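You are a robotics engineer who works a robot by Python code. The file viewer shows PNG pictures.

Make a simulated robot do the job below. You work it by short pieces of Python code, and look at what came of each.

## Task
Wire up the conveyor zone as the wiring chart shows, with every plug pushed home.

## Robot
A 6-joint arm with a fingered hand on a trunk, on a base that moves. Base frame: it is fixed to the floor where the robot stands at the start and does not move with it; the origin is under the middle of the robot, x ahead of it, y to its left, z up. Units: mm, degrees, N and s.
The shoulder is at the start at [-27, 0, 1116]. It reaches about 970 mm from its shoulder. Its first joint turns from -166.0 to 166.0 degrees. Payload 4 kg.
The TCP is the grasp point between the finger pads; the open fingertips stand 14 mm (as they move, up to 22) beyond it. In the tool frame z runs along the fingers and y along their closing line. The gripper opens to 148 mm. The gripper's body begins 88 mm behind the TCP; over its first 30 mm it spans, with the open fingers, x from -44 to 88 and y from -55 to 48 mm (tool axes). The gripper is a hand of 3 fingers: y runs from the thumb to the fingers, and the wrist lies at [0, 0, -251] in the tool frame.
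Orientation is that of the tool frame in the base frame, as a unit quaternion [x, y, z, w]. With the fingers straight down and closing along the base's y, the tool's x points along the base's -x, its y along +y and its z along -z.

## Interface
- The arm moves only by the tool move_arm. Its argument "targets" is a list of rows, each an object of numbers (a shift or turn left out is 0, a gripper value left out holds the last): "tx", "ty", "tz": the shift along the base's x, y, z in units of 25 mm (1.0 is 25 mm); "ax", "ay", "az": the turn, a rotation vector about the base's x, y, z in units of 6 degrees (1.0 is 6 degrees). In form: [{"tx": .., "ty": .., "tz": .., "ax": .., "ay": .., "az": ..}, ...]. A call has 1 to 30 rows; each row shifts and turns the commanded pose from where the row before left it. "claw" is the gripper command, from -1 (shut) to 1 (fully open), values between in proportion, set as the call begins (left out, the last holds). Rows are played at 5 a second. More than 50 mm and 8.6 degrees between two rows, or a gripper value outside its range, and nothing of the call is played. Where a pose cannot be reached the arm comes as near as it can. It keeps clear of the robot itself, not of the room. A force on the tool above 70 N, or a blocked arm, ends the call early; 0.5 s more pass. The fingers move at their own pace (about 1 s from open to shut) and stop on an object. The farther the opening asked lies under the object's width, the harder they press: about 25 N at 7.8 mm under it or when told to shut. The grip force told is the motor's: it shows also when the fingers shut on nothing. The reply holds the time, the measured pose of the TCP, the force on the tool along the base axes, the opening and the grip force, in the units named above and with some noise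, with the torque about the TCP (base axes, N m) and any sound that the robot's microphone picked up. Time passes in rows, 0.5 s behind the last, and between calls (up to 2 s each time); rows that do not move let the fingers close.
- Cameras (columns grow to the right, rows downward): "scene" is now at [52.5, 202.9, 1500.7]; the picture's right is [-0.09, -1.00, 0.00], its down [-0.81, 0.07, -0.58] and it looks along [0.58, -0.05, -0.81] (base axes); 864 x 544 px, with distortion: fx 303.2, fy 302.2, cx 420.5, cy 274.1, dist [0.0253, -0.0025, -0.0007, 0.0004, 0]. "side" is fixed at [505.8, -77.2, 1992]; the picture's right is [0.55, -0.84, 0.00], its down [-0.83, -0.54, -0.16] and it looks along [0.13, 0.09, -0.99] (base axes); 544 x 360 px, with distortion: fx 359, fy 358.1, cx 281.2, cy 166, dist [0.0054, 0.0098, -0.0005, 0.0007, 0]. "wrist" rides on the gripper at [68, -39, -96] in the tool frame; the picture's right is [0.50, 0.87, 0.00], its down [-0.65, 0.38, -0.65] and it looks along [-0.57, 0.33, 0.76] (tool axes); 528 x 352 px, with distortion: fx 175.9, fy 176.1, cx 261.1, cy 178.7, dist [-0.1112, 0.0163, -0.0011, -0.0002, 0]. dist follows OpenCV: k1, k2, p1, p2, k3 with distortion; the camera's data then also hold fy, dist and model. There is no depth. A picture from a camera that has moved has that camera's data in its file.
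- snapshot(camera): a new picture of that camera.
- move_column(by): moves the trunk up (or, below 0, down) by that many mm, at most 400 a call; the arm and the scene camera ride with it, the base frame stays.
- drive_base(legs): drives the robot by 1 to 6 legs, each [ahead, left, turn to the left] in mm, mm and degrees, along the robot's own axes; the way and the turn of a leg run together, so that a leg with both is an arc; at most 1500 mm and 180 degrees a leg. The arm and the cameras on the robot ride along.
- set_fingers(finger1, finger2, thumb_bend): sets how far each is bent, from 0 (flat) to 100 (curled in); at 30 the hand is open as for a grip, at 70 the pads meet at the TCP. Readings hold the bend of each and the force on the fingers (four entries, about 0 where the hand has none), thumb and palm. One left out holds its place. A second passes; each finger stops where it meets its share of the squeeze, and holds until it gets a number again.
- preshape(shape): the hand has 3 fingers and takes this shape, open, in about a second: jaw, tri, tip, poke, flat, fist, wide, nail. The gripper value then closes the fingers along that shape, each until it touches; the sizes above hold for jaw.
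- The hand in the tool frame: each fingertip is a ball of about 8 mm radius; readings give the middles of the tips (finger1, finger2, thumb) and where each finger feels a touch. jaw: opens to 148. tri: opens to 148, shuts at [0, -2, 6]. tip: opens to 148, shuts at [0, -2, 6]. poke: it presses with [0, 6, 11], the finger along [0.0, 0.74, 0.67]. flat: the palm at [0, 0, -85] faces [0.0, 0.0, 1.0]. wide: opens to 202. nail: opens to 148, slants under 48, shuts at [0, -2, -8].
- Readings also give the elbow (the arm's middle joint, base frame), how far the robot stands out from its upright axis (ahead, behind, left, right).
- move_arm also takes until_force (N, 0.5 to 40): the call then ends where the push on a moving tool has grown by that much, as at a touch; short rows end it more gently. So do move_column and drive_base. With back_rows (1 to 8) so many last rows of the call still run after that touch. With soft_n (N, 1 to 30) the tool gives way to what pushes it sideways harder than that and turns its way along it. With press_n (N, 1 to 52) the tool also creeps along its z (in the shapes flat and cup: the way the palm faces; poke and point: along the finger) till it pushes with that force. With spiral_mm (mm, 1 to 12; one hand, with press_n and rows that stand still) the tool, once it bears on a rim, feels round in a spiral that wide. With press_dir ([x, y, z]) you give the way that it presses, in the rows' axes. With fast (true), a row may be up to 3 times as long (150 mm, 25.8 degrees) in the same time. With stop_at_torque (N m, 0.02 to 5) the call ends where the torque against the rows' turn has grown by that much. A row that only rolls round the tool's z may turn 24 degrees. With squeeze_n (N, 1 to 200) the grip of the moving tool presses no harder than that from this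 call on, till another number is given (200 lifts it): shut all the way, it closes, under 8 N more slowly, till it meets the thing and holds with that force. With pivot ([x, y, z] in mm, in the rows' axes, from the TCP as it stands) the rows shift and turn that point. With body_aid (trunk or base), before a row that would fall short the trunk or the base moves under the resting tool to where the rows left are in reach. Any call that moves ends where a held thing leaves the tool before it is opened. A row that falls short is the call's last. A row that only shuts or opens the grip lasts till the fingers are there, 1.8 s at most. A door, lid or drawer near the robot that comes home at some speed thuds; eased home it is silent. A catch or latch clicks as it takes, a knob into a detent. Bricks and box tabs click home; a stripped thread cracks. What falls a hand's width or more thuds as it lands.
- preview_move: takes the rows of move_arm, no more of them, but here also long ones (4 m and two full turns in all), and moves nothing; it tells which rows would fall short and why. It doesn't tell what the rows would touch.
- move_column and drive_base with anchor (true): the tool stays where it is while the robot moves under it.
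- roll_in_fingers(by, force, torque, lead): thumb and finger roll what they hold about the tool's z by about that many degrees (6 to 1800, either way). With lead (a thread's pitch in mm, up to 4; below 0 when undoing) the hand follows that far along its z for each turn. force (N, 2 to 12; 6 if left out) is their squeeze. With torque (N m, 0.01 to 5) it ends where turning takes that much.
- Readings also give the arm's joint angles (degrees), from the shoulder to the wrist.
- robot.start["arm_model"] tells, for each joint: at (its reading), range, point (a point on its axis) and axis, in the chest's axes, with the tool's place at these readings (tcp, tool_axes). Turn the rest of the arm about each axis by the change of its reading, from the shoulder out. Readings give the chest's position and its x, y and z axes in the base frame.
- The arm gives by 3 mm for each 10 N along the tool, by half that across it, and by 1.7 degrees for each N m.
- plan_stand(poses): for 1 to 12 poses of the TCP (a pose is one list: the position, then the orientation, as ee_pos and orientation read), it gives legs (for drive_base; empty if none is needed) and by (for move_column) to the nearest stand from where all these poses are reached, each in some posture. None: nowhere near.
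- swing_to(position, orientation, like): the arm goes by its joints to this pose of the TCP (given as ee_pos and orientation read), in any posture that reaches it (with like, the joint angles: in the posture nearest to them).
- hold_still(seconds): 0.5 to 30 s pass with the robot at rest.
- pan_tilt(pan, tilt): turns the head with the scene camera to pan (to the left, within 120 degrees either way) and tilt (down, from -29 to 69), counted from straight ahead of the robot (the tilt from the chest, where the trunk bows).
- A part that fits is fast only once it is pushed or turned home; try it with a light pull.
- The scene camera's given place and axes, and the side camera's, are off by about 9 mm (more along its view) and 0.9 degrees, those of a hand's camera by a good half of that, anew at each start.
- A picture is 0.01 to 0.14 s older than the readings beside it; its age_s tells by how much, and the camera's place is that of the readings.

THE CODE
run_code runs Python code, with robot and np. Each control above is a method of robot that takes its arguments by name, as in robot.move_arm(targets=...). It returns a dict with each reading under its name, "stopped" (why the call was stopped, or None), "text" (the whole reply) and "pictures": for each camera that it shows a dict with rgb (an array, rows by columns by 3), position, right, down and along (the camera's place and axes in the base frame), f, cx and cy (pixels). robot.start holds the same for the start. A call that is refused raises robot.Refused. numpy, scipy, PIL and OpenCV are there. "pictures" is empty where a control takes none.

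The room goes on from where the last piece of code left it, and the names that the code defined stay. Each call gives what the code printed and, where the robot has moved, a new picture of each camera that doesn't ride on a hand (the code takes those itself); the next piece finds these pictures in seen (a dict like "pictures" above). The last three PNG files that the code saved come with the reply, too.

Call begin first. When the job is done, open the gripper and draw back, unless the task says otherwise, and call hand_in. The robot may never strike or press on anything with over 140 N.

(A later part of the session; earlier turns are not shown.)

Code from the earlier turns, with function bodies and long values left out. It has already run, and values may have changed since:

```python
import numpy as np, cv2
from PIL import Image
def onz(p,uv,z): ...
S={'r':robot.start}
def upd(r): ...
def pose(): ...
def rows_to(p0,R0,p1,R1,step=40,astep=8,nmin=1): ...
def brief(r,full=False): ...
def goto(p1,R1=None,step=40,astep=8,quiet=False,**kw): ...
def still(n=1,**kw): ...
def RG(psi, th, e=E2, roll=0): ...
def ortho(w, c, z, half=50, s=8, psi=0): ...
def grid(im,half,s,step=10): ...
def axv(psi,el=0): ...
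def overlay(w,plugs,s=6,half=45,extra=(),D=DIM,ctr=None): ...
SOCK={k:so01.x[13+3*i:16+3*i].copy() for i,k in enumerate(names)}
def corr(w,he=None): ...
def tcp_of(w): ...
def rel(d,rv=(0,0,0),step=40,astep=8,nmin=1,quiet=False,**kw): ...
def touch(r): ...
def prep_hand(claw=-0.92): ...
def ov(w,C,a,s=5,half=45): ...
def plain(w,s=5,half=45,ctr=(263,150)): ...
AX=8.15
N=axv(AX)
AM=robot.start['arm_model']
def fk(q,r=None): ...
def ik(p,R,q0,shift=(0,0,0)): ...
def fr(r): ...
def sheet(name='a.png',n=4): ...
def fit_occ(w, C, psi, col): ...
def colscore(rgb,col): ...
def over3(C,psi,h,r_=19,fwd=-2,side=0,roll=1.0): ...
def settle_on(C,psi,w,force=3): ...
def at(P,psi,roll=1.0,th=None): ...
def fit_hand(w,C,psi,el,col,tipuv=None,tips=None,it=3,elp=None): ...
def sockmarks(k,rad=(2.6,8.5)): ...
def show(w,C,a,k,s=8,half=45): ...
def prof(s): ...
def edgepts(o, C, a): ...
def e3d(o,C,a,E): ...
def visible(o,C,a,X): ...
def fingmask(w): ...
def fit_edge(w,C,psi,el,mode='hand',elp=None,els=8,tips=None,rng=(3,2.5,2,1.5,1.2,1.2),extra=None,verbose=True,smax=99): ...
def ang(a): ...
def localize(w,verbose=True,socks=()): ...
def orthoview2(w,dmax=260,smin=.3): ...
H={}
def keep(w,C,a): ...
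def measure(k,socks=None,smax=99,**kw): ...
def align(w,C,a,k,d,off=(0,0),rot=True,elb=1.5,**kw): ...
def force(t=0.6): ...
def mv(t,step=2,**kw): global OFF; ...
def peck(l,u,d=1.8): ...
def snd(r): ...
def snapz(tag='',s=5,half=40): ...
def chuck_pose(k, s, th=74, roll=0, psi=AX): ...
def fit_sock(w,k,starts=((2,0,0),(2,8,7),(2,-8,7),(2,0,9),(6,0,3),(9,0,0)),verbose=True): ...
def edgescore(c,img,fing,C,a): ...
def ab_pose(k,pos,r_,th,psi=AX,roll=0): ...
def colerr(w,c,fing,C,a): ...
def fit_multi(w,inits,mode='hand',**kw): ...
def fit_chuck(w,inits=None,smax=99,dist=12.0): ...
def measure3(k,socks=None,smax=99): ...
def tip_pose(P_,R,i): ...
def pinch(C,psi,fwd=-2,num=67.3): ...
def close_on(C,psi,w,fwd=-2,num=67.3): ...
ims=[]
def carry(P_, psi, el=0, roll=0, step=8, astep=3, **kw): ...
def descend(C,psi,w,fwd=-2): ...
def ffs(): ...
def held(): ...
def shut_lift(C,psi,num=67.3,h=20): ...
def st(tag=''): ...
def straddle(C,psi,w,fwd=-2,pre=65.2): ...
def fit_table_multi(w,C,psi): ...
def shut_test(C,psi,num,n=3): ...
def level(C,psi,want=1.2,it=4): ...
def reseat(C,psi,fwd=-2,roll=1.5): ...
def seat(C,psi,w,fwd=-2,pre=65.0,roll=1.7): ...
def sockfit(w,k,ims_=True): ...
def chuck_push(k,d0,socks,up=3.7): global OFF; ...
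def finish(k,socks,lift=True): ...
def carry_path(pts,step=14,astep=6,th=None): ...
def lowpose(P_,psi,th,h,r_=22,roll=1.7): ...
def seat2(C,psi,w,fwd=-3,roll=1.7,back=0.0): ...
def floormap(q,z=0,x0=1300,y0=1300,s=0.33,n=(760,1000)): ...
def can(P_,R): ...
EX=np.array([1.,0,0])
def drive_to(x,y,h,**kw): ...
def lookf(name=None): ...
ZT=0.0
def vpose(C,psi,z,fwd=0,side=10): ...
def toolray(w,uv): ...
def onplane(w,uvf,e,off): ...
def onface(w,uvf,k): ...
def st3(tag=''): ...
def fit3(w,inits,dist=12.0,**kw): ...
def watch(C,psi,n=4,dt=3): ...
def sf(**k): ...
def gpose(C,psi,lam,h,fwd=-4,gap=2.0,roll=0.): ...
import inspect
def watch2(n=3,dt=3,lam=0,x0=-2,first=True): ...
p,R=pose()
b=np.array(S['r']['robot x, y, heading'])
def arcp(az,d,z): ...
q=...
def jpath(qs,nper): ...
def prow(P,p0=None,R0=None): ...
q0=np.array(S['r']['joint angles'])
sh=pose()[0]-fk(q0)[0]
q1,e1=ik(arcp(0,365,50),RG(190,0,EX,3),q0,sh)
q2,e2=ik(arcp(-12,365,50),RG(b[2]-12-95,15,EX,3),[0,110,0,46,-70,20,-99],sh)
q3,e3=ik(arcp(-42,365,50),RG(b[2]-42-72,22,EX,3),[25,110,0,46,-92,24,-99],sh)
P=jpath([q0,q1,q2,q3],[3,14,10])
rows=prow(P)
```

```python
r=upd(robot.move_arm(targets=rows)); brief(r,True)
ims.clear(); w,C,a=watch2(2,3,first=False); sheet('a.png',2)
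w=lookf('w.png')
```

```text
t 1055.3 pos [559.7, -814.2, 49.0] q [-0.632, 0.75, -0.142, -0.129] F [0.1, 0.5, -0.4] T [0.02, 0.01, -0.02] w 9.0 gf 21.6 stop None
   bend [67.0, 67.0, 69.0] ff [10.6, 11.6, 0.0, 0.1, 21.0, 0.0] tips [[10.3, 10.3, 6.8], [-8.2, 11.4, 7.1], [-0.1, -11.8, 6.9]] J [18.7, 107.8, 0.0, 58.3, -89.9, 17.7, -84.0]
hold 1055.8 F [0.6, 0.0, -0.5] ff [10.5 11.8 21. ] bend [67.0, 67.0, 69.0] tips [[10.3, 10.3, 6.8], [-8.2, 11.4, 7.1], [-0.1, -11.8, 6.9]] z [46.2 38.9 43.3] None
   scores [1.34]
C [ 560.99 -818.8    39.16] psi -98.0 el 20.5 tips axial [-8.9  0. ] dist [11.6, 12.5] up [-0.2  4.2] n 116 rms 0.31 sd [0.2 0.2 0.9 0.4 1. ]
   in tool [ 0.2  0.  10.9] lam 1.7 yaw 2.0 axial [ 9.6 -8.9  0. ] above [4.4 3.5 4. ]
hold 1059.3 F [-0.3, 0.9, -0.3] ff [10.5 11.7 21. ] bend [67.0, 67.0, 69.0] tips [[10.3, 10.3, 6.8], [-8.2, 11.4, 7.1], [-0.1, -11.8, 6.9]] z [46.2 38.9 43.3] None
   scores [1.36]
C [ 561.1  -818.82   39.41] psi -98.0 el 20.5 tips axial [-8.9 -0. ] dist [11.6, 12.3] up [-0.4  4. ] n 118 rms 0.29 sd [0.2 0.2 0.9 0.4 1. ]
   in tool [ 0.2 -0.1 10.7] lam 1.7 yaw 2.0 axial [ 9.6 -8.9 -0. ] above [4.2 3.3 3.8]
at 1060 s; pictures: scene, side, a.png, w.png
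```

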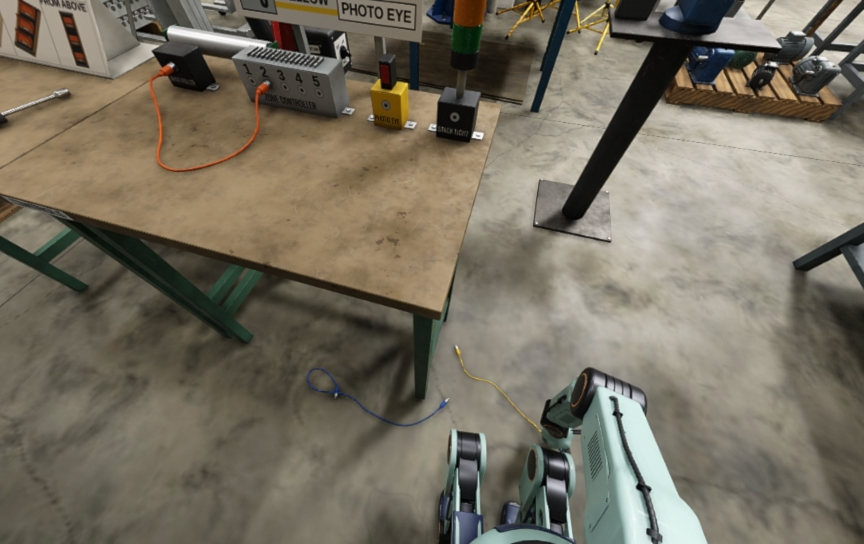

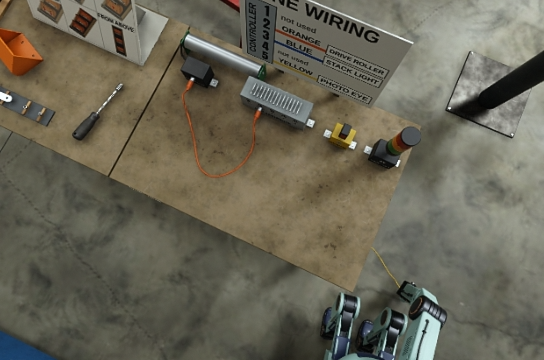

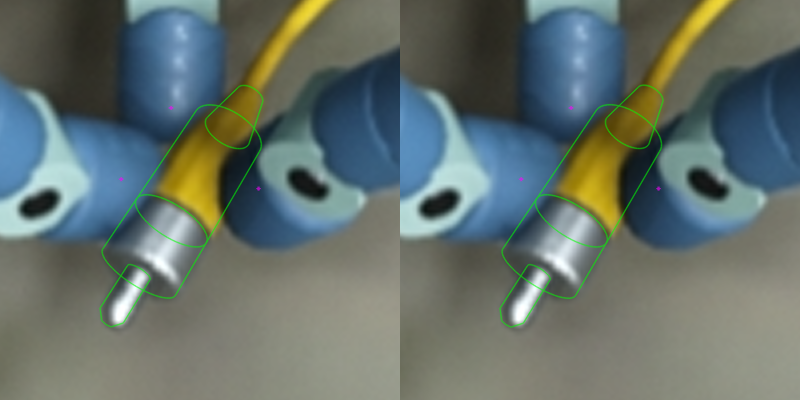

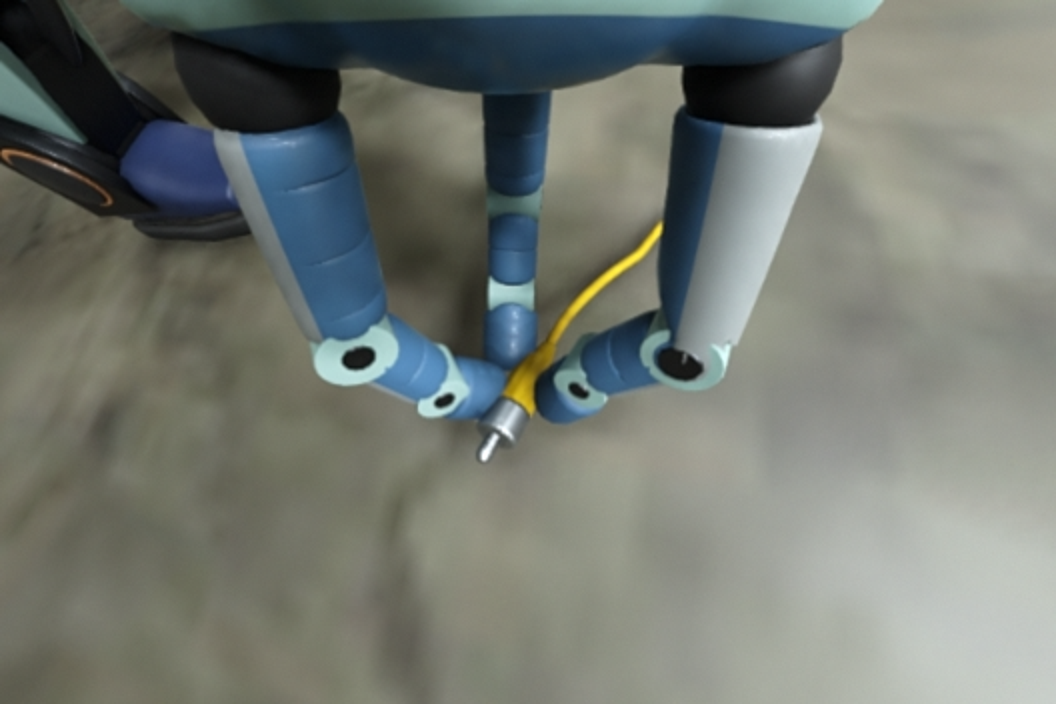

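```python
p,R=pose(); psi=-103
R1=RG(psi,22,EX,-2); T=np.array(S['r']['fingertips'])
tgt=arcp(-42,358,0); zt=ZT+8.7+3-R1.apply(T[1])[2]; tgt[2]=zt
print(tgt,ik(tgt,R1,S['r']['joint angles'],sh))
goto(tgt,R1,step=8); still(2); st3('low')
sf(thumb_bend=59); st3('open')
w=lookf(); p,R=tcp_of(w); C,a=fit_table_multi(w,np.r_[(p+R.apply([0,-6,9]))[:2],7.3],psi); psi=ang(a)[0]
Image.fromarray(np.hstack([ov(w,C,a,6,50),plain(w,3,100)])).save('a.png')
```

```text
[ 553.32 -811.1    20.95] (array([  18.51,  115.58,    0.  ,   41.55,  -49.19,   22.65, -123.13]), np.float64(1.2199633490255193e-12))
t 1061.0 pos [554.2, -811.7, 21.2] q [-0.615, 0.766, -0.103, -0.158] F [0.6, -0.4, -0.4] T [-0.01, 0.01, -0.01] w 9.0 gf 21.4 stop None
low 1061.4 F [0.5, 0.7, 0.4] ff [10.4 11.9 20.9] bend [67.0, 67.0, 69.0] tips [[10.3, 10.3, 6.8], [-7.7, 11.5, 6.8], [-0.1, -11.8, 6.9]] z [19.2 12.5 14.4] None
{'thumb_bend': 59} [69.0, 69.0, 59.0] [[8.4, 6.0, 5.8], [-8.3, 4.9, 6.3], [0.2, -29.9, 5.5]] [0.1 0.1 0.3]
open 1062.7 F [0.6, -0.8, 0.3] ff [0.1 0.1 0.3] bend [69.0, 69.0, 59.0] tips [[8.4, 6.0, 5.8], [-8.3, 4.9, 6.3], [0.2, -29.9, 5.5]] z [20.2 13.6 16.2] None
   scores [-0.7, -0.73, -0.74, -1.01, -1.03, -1.22]
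C [ 561.14 -816.53    7.26] psi -108.3 el 0.0 tips axial [-9.  -3.7] dist [15.2, 22.8] up [5.8 8.2] n 154 rms 0.30 sd [0.1 0.1 0.1 0.5 0.2]
at 1063 s; pictures: scene, side, a.png
```

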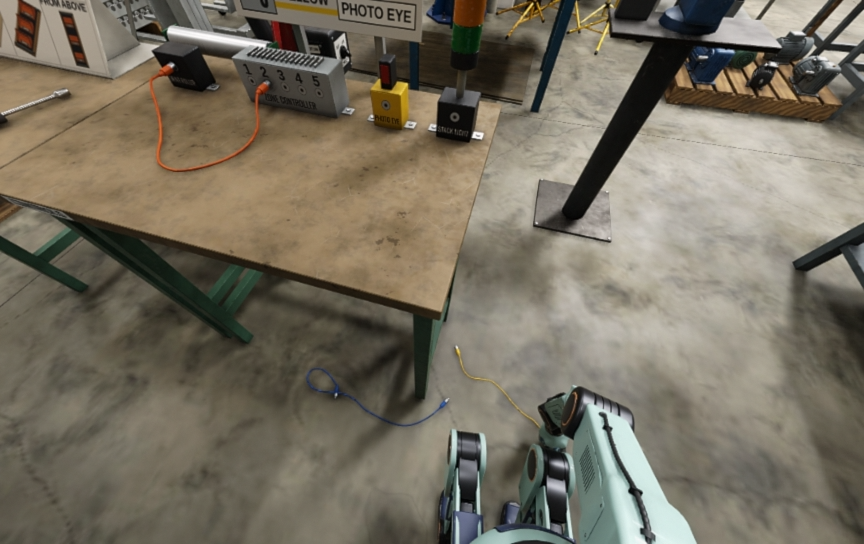

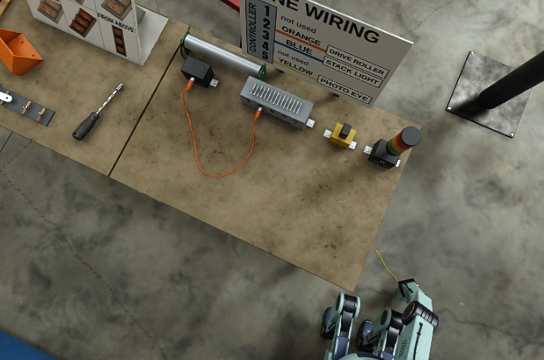

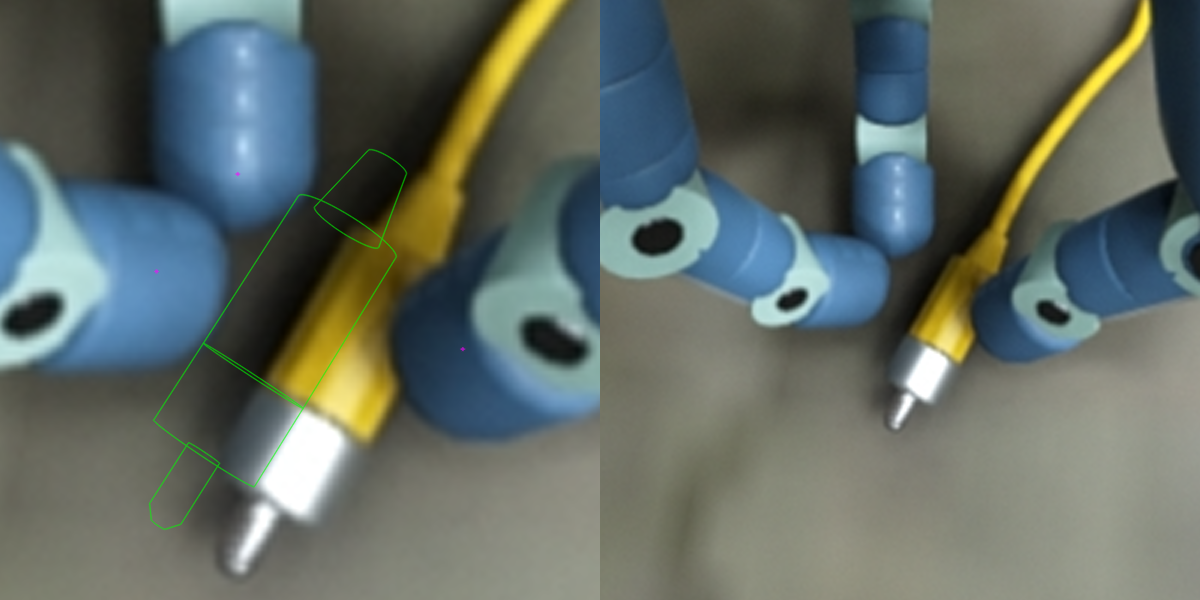

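```python
C,a=fit_table_multi(w,C+axv(psi+90)*10+axv(psi)*1,-106); psi=ang(a)[0]
p,R=tcp_of(w); Tw=p+R.apply(w['tips']); print('axial',((Tw-C)@a).round(1),'left',((Tw-C)@axv(psi+90)).round(1),'z',Tw[:,2].round(1))
Image.fromarray(ov(w,C,a,6,50)).save('a.png')
```

```text
scores [1.75, 1.75, 1.75, 1.75, 1.19, 0.85]
C [ 569.23 -819.02    7.25] psi -106.2 el -0.0 tips axial [-9.6 -3.1] dist [23.0, 15.3] up [5.8 8.2] n 149 rms 0.34 sd [0.1 0.1 0.1 0.3 0.2]
axial [ 6.6 -9.6 -3.1] left [-21.9 -22.2  12.9] z [19.7 13.  15.4]
at 1063 s; pictures: a.png
```

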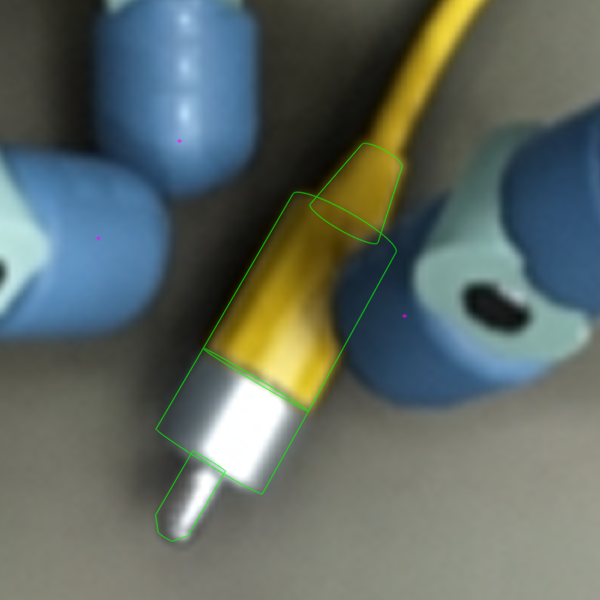

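```python
F0=np.array(upd(robot.hold_still(seconds=.6))['mean force'])
rel(axv(psi+90)*2+axv(psi)*0.5+[0,0,-2.5],(0,0,-2),step=1.5,quiet=True)
for i in range(8):
    rel([0,0,-.6],quiet=True); r=upd(robot.hold_still(seconds=.5)); F=np.array(r['mean force'])-F0; print(r['ee_pos'],F.round(2),ffs())
    if F[2]>1.2 or ffs()[1]>.6: break
w=lookf(); st3('down'); C,a=fit_table_multi(w,C,psi); psi=ang(a)[0]
p,R=tcp_of(w); Tw=p+R.apply(w['tips']); print('axial',((Tw-C)@a).round(1),'left',((Tw-C)@axv(psi+90)).round(1),'z',Tw[:,2].round(1), S['r']['joint angles'])
Image.fromarray(ov(w,C,a,6,50)).save('a.png')
```

```text
[555.6, -811.7, 19.5] [0.   0.07 0.27] [0.1 0.  0.1]
[555.8, -811.7, 19.5] [-0.18  0.1  -0.51] [0.  0.  0.2]
[554.5, -811.1, 17.6] [ 0.28 -0.1   0.76] [0.1 0.2 1.1]
[554.2, -811.1, 17.4] [ 0.5  -0.26 -0.02] [0.  0.1 0.1]
[555.7, -811.4, 17.6] [-0.36  0.36  1.83] [0.  3.9 0. ]
down 1070.5 F [-2.0, -1.5, 2.9] ff [0.  3.2 0.1] bend [69.0, 69.0, 59.0] tips [[8.4, 6.0, 5.8], [-8.3, 4.7, 5.9], [0.3, -29.0, 6.3]] z [15.7  9.3 10.8] None
   scores [1.91, 1.9, 1.61, 1.31, 1.31, 0.73]
C [ 567.02 -819.61    7.27] psi -109.4 el -0.1 tips axial [-7.6 -2. ] dist [18.5, 16.4] up [2.2 3.7] n 155 rms 0.36 sd [0.1 0.1 0.1 0.3 0.2]
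axial [ 7.9 -7.6 -2. ] left [-18.3 -18.4  15.9] z [15.9  9.5 11. ] [18.8, 117.3, 0.0, 37.5, -43.0, 24.7, -127.8]
at 1070 s; pictures: scene, side, a.png
```

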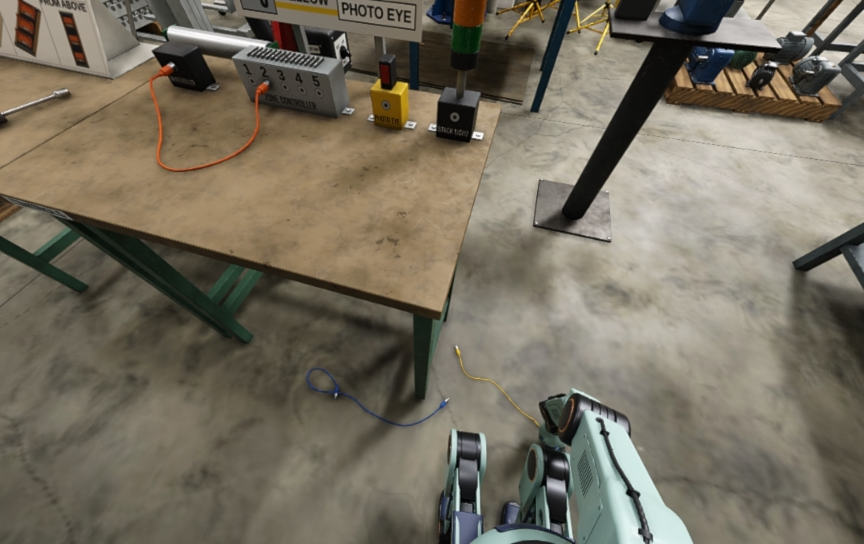

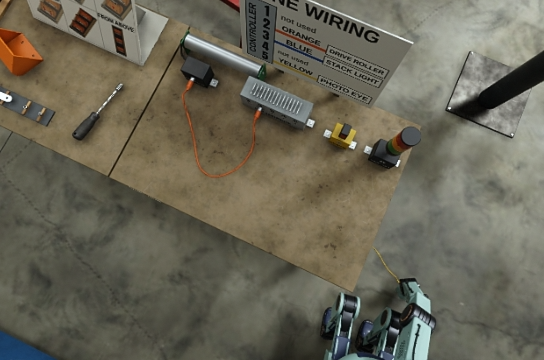

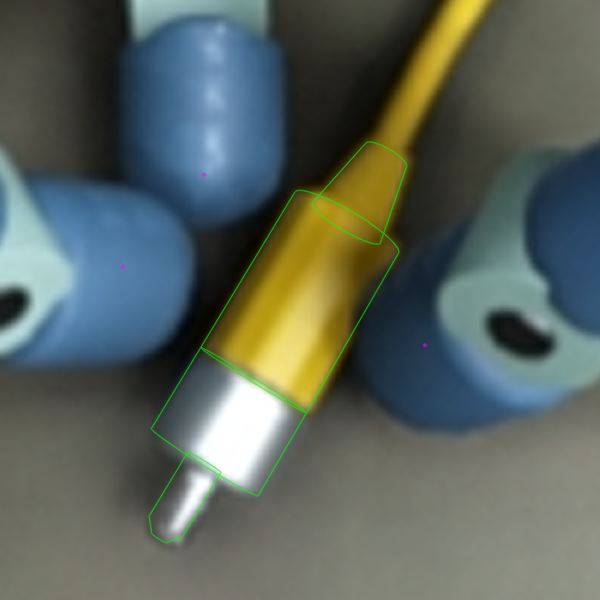

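```python
sf(thumb_bend=69); st3('closed'); print(touch(S['r']))
ims.clear(); w,C,a=watch2(1,lam=22,x0=0)
rel([0,0,15],step=5); w,C,a=watch2(3,4,first=False); sheet('a.png',4)
```

```text
{'thumb_bend': 69} [67.0, 67.0, 69.0] [[7.5, 10.1, 6.8], [-9.0, 9.7, 7.2], [0.1, -12.6, 7.2]] [ 6.8  9.8 18.9]
closed 1071.8 F [3.6, -0.8, 8.0] ff [ 6.8  9.8 18.9] bend [67.0, 67.0, 69.0] tips [[7.5, 10.1, 6.8], [-9.0, 9.7, 7.2], [0.1, -12.6, 7.2]] z [15.1  8.6 11.3] None
['touch: [[8.7, 4.8, 15.3], [-8.7, 4.6, 10.4], [-0.3, -7.9, 9.6]]']
hold 1072.3 F [-1.2, 2.5, 6.5] ff [ 7.8 13.  18.7] bend [68.0, 69.0, 66.0] tips [[10.3, 4.8, 6.5], [-6.6, 5.5, 7.3], [0.4, -17.5, 6.9]] z [17.3 10.3 12.4] None
   scores [1.45, 1.45, 1.45, 1.44, 1.43, 1.43]
C [ 560.59 -817.65    9.6 ] psi -104.8 el -3.8 tips axial [-7.9 -1.5] dist [11.3, 12.0] up [0.2 2.4] n 108 rms 0.35 sd [0.2 0.1 0.7 0.5 1.3]
   in tool [ 0.7 -5.8 10. ] lam 25.6 yaw 0.6 axial [ 7.  -7.9 -1.5] above [ 7.3 -0.7  2.7]
t 1073.4 pos [555.1, -812.6, 31.4] q [-0.598, 0.778, -0.1, -0.162] F [0.1, 0.4, 0.2] T [-0.01, 0.0, 0.02] w 8.3 gf 17.8 stop None
hold 1073.9 F [0.2, -0.2, -0.5] ff [ 7.6 10.1 17.6] bend [68.0, 69.0, 66.0] tips [[10.0, 4.3, 6.7], [-8.4, 5.9, 6.7], [0.4, -17.5, 6.9]] z [29.1 22.3 24.5] None
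   scores [1.38]
C [ 558.83 -819.2    21.74] psi -105.8 el -2.2 tips axial [-10.1  -2.2] dist [11.2, 12.7] up [0.9 3.1] n 107 rms 0.30 sd [0.2 0.2 0.8 0.6 1.6]
   in tool [ 0.9 -5.2 11. ] lam 24.1 yaw -0.5 axial [  6.6 -10.1  -2.2] above [7.6 0.1 3.5]
hold 1078.4 F [0.4, -0.8, -0.4] ff [ 7.5 10.2 17.7] bend [68.0, 69.0, 66.0] tips [[10.0, 4.3, 6.7], [-8.4, 5.9, 6.7], [0.4, -17.5, 6.9]] z [29.  22.2 24.4] None
   scores [1.36]
C [ 558.73 -819.17   21.59] psi -105.8 el -2.0 tips axial [-10.1  -2.2] dist [11.2, 12.8] up [1.  3.2] n 107 rms 0.28 sd [0.2 0.2 0.8 0.6 1.6]
   in tool [ 0.9 -5.2 11.1] lam 23.9 yaw -0.5 axial [  6.7 -10.1  -2.2] above [7.7 0.2 3.6]
hold 1082.9 F [-0.3, -0.4, -0.3] ff [ 7.6 10.2 17.7] bend [68.0, 69.0, 66.0] tips [[10.0, 4.3, 6.7], [-8.4, 5.9, 6.7], [0.4, -17.5, 6.9]] z [29.  22.2 24.4] None
   scores [1.39]
C [ 558.75 -819.27   21.62] psi -105.6 el -1.3 tips axial [-10.3  -2.2] dist [11.2, 12.8] up [1.  3.2] n 107 rms 0.30 sd [0.2 0.2 0.8 0.6 1.6]
   in tool [ 1.  -5.3 11.1] lam 23.1 yaw -0.3 axial [  6.6 -10.3  -2.2] above [7.6 0.3 3.6]
at 1083 s; pictures: scene, side, a.png
```

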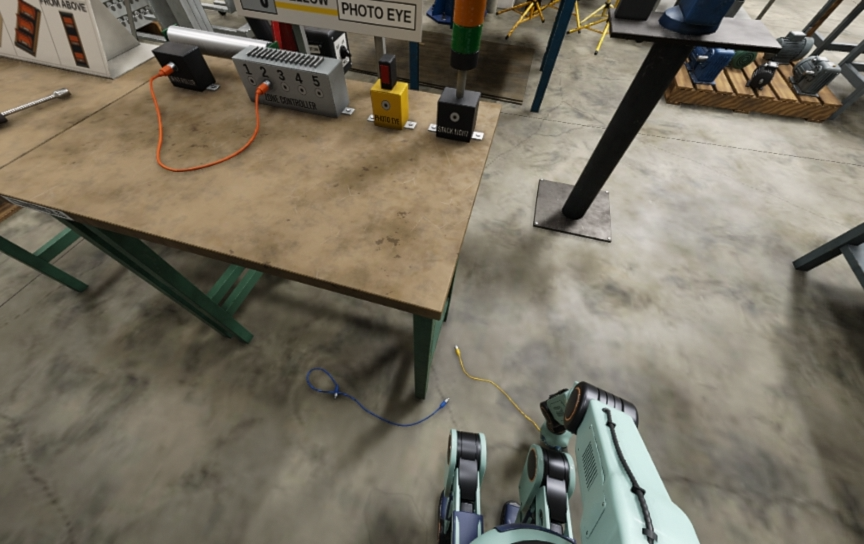

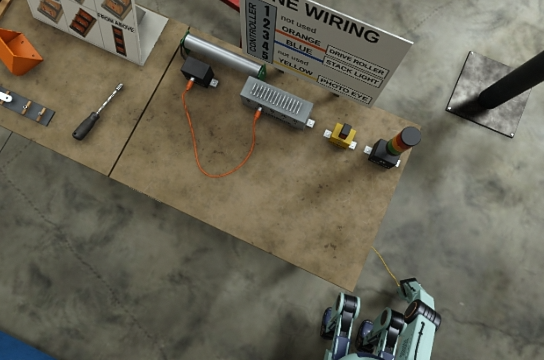

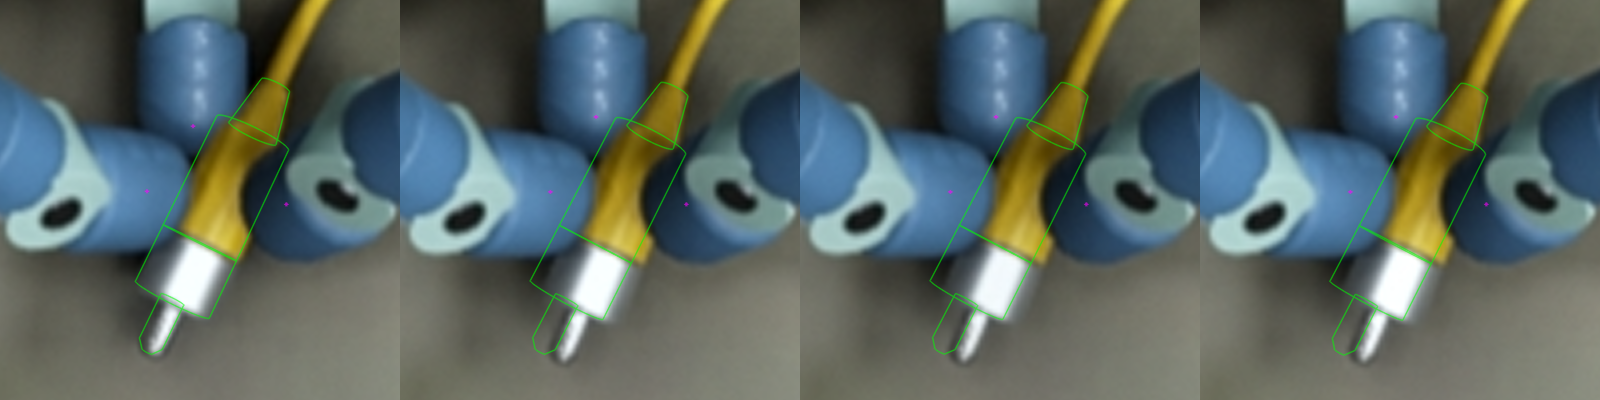

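```python
def refit(w,dist=12.3,big=True,**kw):
    p,R=tcp_of(w); C0=p+R.apply(H['C']); ps,el=ang(R.apply(H['a']))
    if big: inits=[(C0+axv(ps+90)*v+[0,0,z],ps+dy,el+de) for v,z in ((0,0),(1.5,0),(-1.5,0)) for dy in (-7,0,7) for de in (-5,3)]
    else: inits=[(C0,ps,el),(C0,ps+3,el),(C0,ps-3,el)]
    C,a=fit3(w,inits,dist,**kw); keep(w,C,a); return C,a
def ovw(w,C,a,s=4,half=50):
    p,R=tcp_of(w); return overlay(w,[(C,a)],s,half,[p+R.apply(w['tips'])],ctr=np.array([265.,152.]))
ims.clear(); C,a=refit(w); ims.append(ovw(w,C,a,6))
upd(robot.hold_still(seconds=20)); w=lookf(); st3(); C,a=refit(w,big=False); ims.append(ovw(w,C,a,6)); sheet('a.png',2)
```

```text
scores [1.49, 1.49, 1.49, 1.47, 1.47, 1.46]
C [ 559.68 -819.26   20.68] psi -102.7 el -3.8 tips axial [-10.7  -1.6] dist [11.6, 12.2] up [1.9 4.1] n 115 rms 0.30 sd [0.2 0.1 0.7 0.4 1.3]
   in tool [ 0.4 -6.2 11.8] lam 25.6 yaw 3.0 axial [  6.  -10.7  -1.6] above [8.8 0.8 4.4]
 1103.4 F [0.9, 0.3, -0.6] ff [ 7.6 10.  17.6] bend [68.0, 69.0, 66.0] tips [[10.0, 4.3, 6.7], [-8.4, 5.9, 6.7], [0.4, -17.5, 6.9]] z [29.  22.2 24.4] None
   scores [1.52, 1.52, 1.52]
C [ 559.77 -819.31   20.97] psi -102.7 el -4.2 tips axial [-10.7  -1.6] dist [11.7, 12.0] up [1.6 3.9] n 114 rms 0.30 sd [0.2 0.1 0.7 0.4 1.3]
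   in tool [ 0.5 -6.3 11.5] lam 25.9 yaw 3.0 axial [  5.9 -10.7  -1.6] above [8.5 0.5 4.1]
at 1103 s; pictures: scene, side, a.png
```

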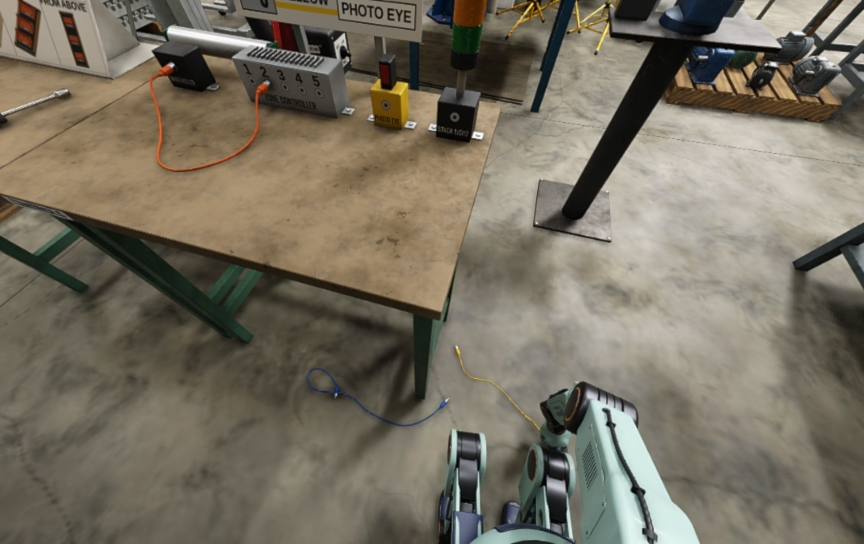

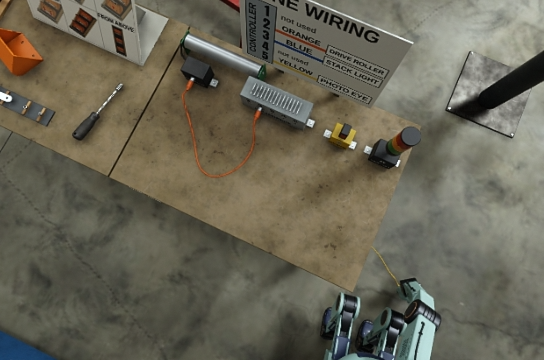

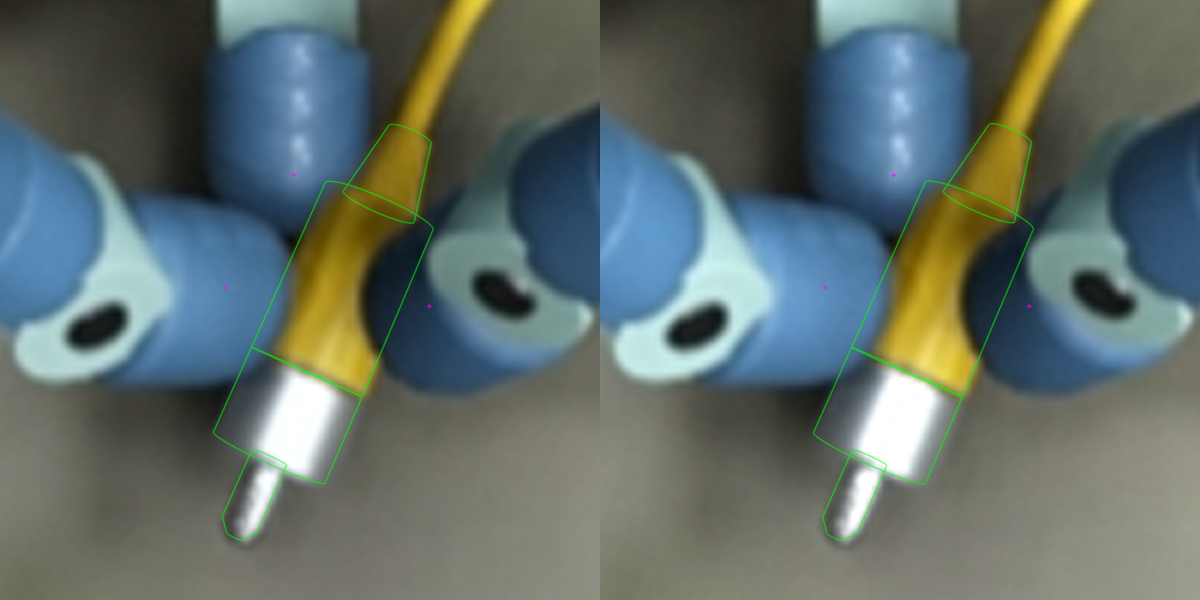

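```python
q0=np.array(S['r']['joint angles']); p,R=pose(); sh=p-fk(q0)[0]
qa,e=ik(arcp(-42,400,120),RG(-108,18,EX,0),q0,sh); print(qa.round(0),e)
qb,e=ik(arcp(-42,500,300),RG(-125,12,EX,0),qa,sh); print(qb.round(0),e)
P=jpath([q0,qa,qb],[6,10])
for pp,RR in P: print(pp.round(0),np.round(ang(RR.apply(EX)),0))
rows=prow(P); print(len(rows)); print(robot.preview_move(targets=rows[:30])['text'])
```

```text
[  23.   95.    0.   69.  -63.   14. -107.] 7.653655993725316e-12
[  31.   71.    0.   80.  -11.   22. -151.] 4.203654892983682e-13
[ 564. -817.   45.] [-105.   21.]
[ 572. -821.   58.] [-106.   21.]
[ 578. -824.   73.] [-106.   20.]
[ 584. -827.   88.] [-107.   20.]
[ 588. -829.  104.] [-107.   19.]
[ 591. -830.  120.] [-108.   18.]
[ 602. -838.  137.] [-110.   18.]
[ 613. -846.  155.] [-112.   18.]
[ 623. -853.  172.] [-114.   18.]
[ 632. -858.  190.] [-115.   18.]
[ 640. -863.  208.] [-117.   17.]
[ 649. -868.  226.] [-119.   17.]
[ 656. -871.  245.] [-120.   16.]
[ 664. -873.  263.] [-122.   15.]
[ 672. -875.  281.] [-124.   13.]
[ 680. -876.  300.] [-125.   12.]
16
every row is in reach
fingertips at the last pose, as now bent (base frame): [[670.0, -883.0, 296.0], [678.0, -867.0, 291.0], [692.0, -887.0, 293.0]]
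at 1103 s; pictures: scene, side
```

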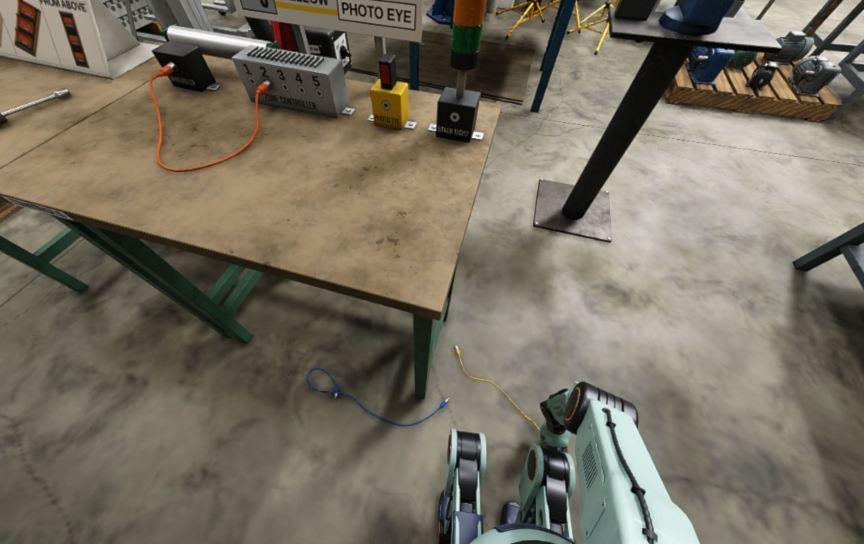

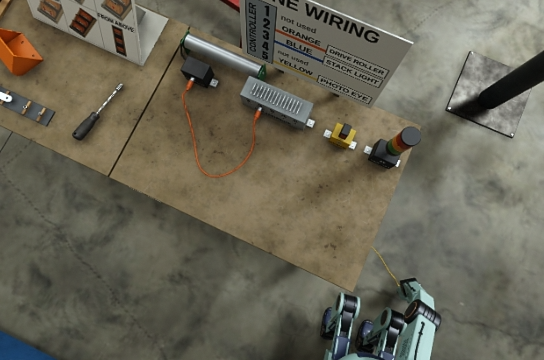

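```python
r=upd(robot.move_arm(targets=rows)); brief(r,True)
if ffs().min()>4:
    r=upd(robot.move_column(by=267)); print(r['text'])
w=lookf(); ims.clear(); C,a=refit(w,big=False); ims.append(ovw(w,C,a,6)); ims.append(plain(w,2,150)); sheet('a.png',2)
```

```text
t 1107.2 pos [680.3, -876.4, 300.7] q [-0.461, 0.881, -0.05, -0.09] F [-0.1, -0.4, -0.3] T [-0.01, -0.03, 0.0] w 7.8 gf 17.9 stop None
   bend [68.0, 69.0, 66.0] ff [7.4, 10.1, 0.0, 0.0, 17.4, 0.0] tips [[10.4, 3.4, 5.9], [-8.4, 5.9, 6.7], [0.4, -17.5, 6.9]] J [31.4, 70.5, 0.0, 80.3, -11.1, 21.1, -150.8]
time_s: 1111.2
ee_pos: [679.9, -875.9, 565.5]
orientation: [-0.461, 0.882, -0.049, -0.091]
contact_force: [0.3, 0.4, -1.2]
torque: [0.02, 0.02, -0.01]
gripper_width: 7.7
gripper_force: 17.9
shape: fingers
bend: [68.0, 69.0, 66.0]
finger forces: [7.3, 9.9, 0.0, 0.1, 17.2, 0.0]
fingertips: [[10.4, 3.4, 5.9], [-8.4, 5.9, 6.7], [0.4, -17.5, 6.9]]
touch: [[11.7, -1.9, 15.2], [-7.1, 1.6, 8.5], [0.4, -12.8, 9.3]]
joint angles: [31.8, 76.0, 0.0, 77.3, -17.2, 24.4, -146.2]
elbow: [568.5, -765.3, 1124.4]
trunk travel left (down, up): [-267.0, 50.0]
robot x, y, heading: [235.1, -646.9, 14.7]
stands out: [465.0, 285.0, 338.0, 417.0]
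chest position: [179.4, -665.6, 1117.9]
chest axes: [[0.9573, 0.2515, -0.1423], [-0.2541, 0.9672, -0.0001], [0.1377, 0.0362, 0.9898]]
head pan, tilt: [9.9, 55.9]
   scores [1.49, 1.43, 1.43]
C [ 682.51 -882.36  554.34] psi -120.9 el -12.0 tips axial [-11.4  -1.7] dist [10.7, 13.2] up [3.8 5.5] n 109 rms 0.39 sd [0.1 0.3 0.7 0.5 1.5]
   in tool [ 0.7 -5.5 12.5] lam 23.9 yaw 4.2 axial [  5.6 -11.4  -1.7] above [10.   1.6  5. ]
at 1112 s; pictures: scene, side, a.png
```

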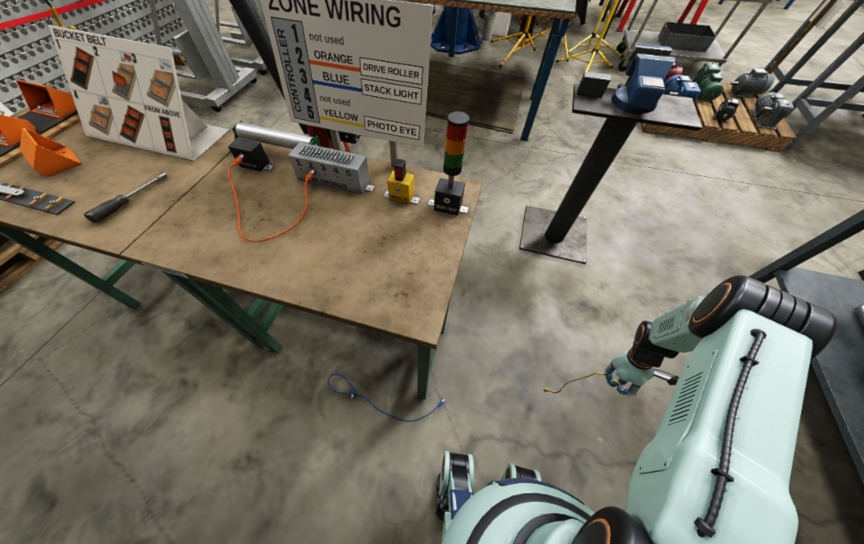

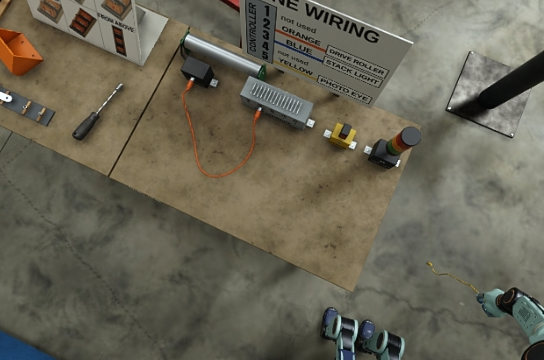

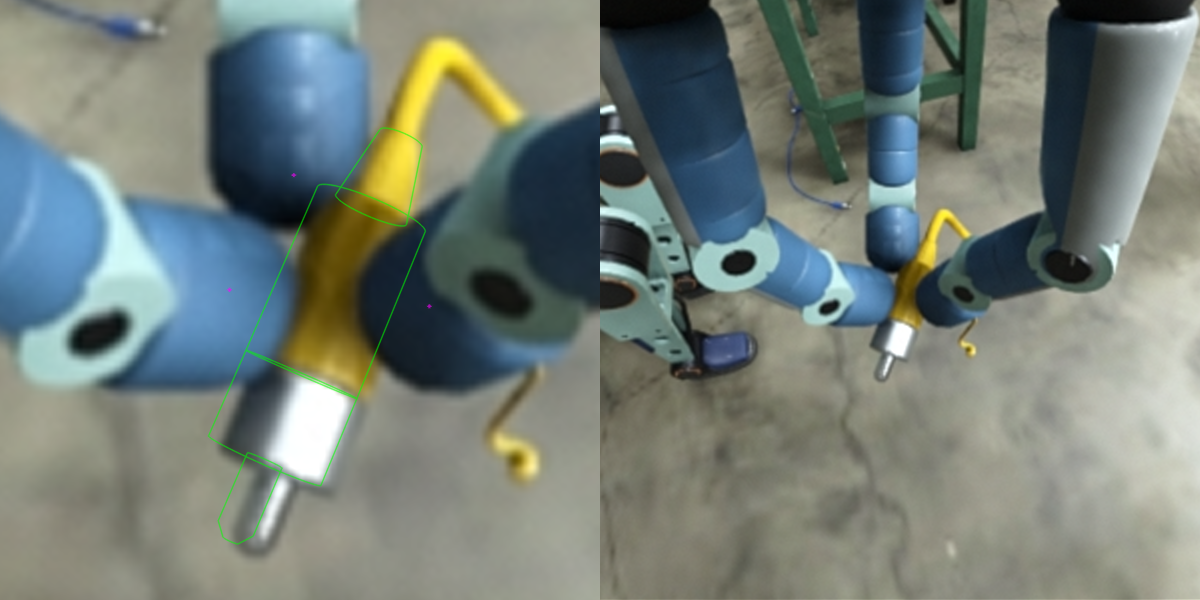

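```python
q0=np.array(S['r']['joint angles']); p,R=pose(); sh=p-fk(q0)[0]; b=np.array(S['r']['robot x, y, heading'])
qa,e=ik(arcp(-35,520,750),RG(-200,5,EX,0),q0,sh); print(qa.round(0),e)
qb,e=ik(arcp(-28,540,1000),RG(-290,20,EX,0),qa+[0,-30,0,0,0,30,90],sh); print(qb.round(0),e)
qc,e=ik(arcp(-20,540,1360),RG(-360,55,EX,0),qb+[0,-30,0,0,0,0,60],sh); print(qc.round(0),e)
P=jpath([q0,qa,qb,qc],[13,16,14])
for pp,RR in P[::3]: print(pp.round(0),np.round(ang(RR.apply(EX)),0))
rows=prow(P); print(len(rows)); print(robot.preview_move(targets=rows[:30])['text'])
qd,e=ik(SOCK['s5']-N*40-[115,-20,0]+[0,0,0],RG(AX,26,EX,0),qc,(0,0,0)); 
```

```text
[ 32.  53.   0.  87.   7.  38. -94.] 5.255145752413037e-12
[ 36.  29.   0.  88.  29.  60. -17.] 1.8747359695879085e-10
[ 25. -11.   0.  97.  19.  33.  71.] 4.039276955757387e-12
[ 684. -874.  579.] [-131.   11.]
[ 697. -867.  622.] [-149.   10.]
[ 707. -857.  664.] [-166.    7.]
[ 716. -844.  707.] [177.   6.]
[ 723. -827.  750.] [160.   5.]
[ 735. -821.  794.] [142.   5.]
[ 744. -813.  840.] [125.   7.]
[ 752. -802.  887.] [108.  10.]
[ 757. -790.  935.] [92. 14.]
[ 760. -776.  983.] [75. 19.]
[ 776. -765. 1045.] [61. 19.]
[ 792. -752. 1118.] [47. 22.]
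[ 797. -736. 1196.] [34. 30.]
[ 792. -717. 1277.] [20. 42.]
[ 773. -697. 1360.] [-0. 55.]
43
every row is in reach
fingertips at the last pose, as now bent (base frame): [[776.0, -759.0, 1022.0], [772.0, -776.0, 1015.0], [754.0, -759.0, 1017.0]]
at 1115 s; pictures: scene, side
```

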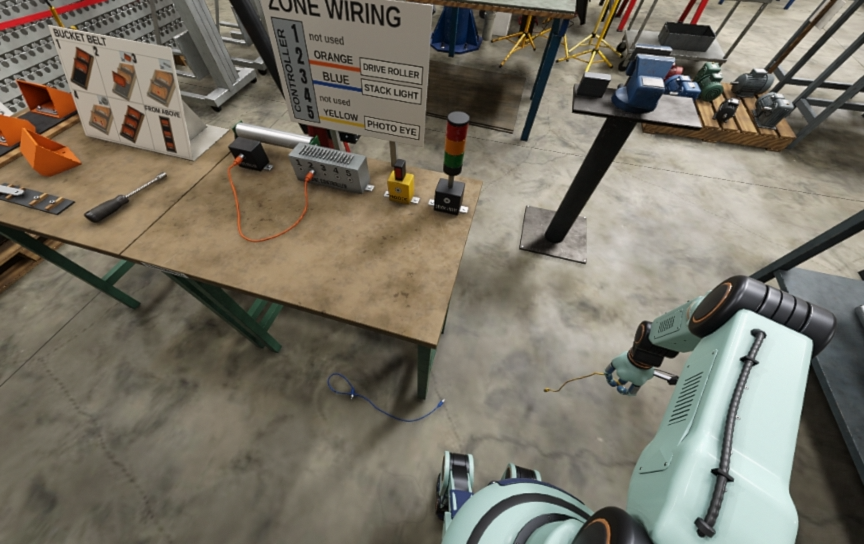

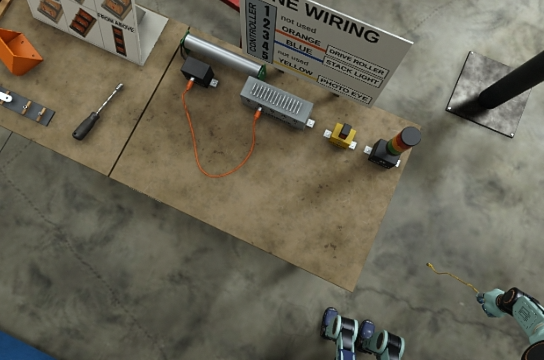

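```python
sc=seen['scene']; pb=onz(sc,(553,237),10); print('pedestal base',pb)
for z in (850,950,1050): print(z,onz(sc,(574,111),z).round(0),onz(sc,(700,128),z).round(0),onz(sc,(622,118),z-30).round(0))
```

```text
pedestal base [1755.99 -655.54   10.  ]
850 [1589. -467.  850.] [1645. -904.  850.] [1672. -652.  820.]
950 [1378. -460.  950.] [1426. -830.  950.] [1459. -618.  920.]
1050 [1167. -453. 1050.] [1206. -755. 1050.] [1245. -584. 1020.]
at 1115 s; pictures: none, as the robot has not moved
```

```python
def runrows(rows,**kw):
    for i in range(0,len(rows),30):
        r=upd(robot.move_arm(targets=rows[i:i+30],**kw))
        if r['stopped']: break
    return r
P=jpath([q0,qa,qb,qc],[14,16,24]); rows=prow(P)
r=runrows(rows); brief(r,True)
w=lookf(); ims.clear(); C,a=refit(w,big=False); ims.append(ovw(w,C,a,6)); ims.append(plain(w,2,150)); sheet('a.png',2)
```

```text
t 1119.5 pos [735.1, -821.3, 799.4] q [0.337, 0.94, 0.029, -0.038] F [0.7, 0.8, -0.2] T [0.02, -0.02, 0.01] w 1.8 gf 0.1 stop stopped in row 19: the held thing left the tool; the commanded pose is now the measured one
   bend [69.0, 70.0, 69.0] ff [0.0, 0.1, 0.0, 0.1, 0.1, 0.0] tips [[7.4, 5.1, 5.7], [-7.8, 5.3, 5.8], [0.1, -10.6, 5.9]] J [33.1, 47.9, 0.0, 87.5, 11.7, 42.7, -78.0]
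   scores [-0.07, -0.16, -0.44]
C [ 730.63 -821.65  784.82] psi 156.7 el 8.8 tips axial [-10.9   0.9] dist [12.1, 11.7] up [8.9 9. ] n 113 rms 0.19 sd [1.2 0.6 1.  2.2 5.1]
   in tool [ 1.8 -3.8 15.3] lam -4.3 yaw 15.6 axial [  3.7 -10.9   0.9] above [ 9.2 10.2  9.5]
at 1120 s; pictures: scene, side, a.png
```

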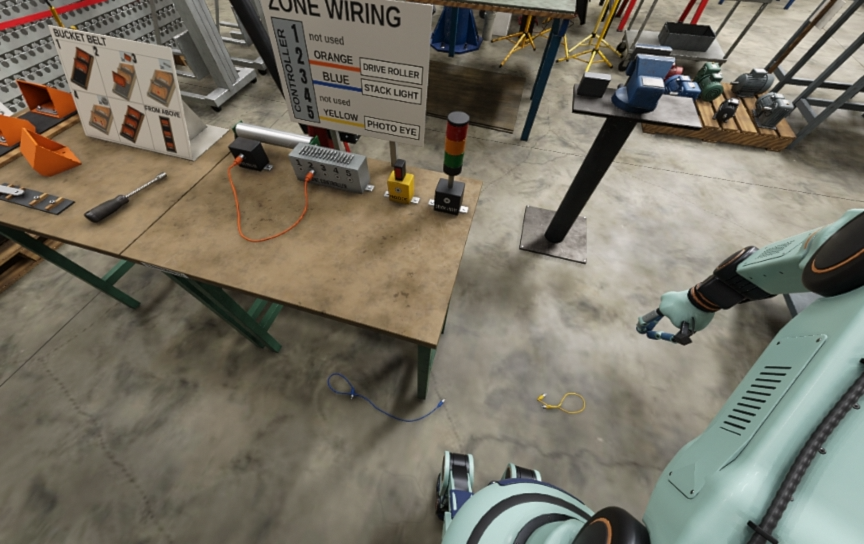

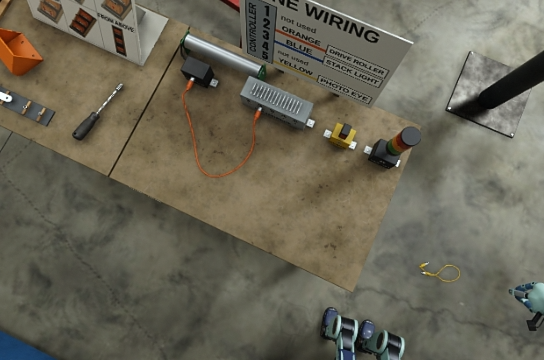

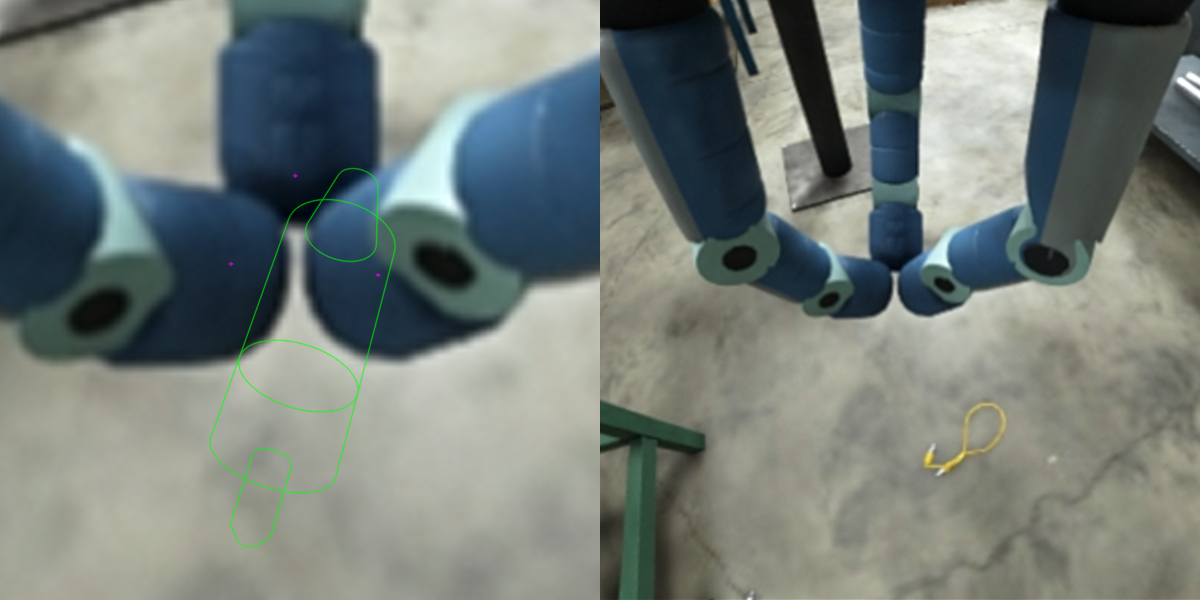

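```python
w=lookf(); c=corr(w)
cen=onz(c,(528-1-0,0),0)
m=(w['rgb'][...,0].astype(int)-w['rgb'][...,2]>70)&(w['rgb'][...,1].astype(int)-w['rgb'][...,2]>50)
ys,xs=np.nonzero(m[60:150,180:280]); cen=onz(c,(xs.mean()+180,ys.mean()+60),3); print(cen)
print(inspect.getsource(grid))
im=ortho(w,cen,5,200,2,0); Image.fromarray(im).save('a.png')
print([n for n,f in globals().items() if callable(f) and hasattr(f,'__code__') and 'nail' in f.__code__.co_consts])
sc=seen['scene']; print(onz(sc,(541,397),7),onz(sc,(547,406),7))
```

```text
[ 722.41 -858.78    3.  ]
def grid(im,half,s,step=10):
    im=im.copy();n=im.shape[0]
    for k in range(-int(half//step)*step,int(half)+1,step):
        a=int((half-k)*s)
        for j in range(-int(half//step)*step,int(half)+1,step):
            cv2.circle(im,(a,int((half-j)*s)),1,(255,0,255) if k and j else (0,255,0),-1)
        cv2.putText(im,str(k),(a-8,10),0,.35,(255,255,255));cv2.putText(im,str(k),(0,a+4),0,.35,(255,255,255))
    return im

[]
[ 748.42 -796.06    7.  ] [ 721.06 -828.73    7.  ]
at 1121 s; pictures: scene, side, a.png
```

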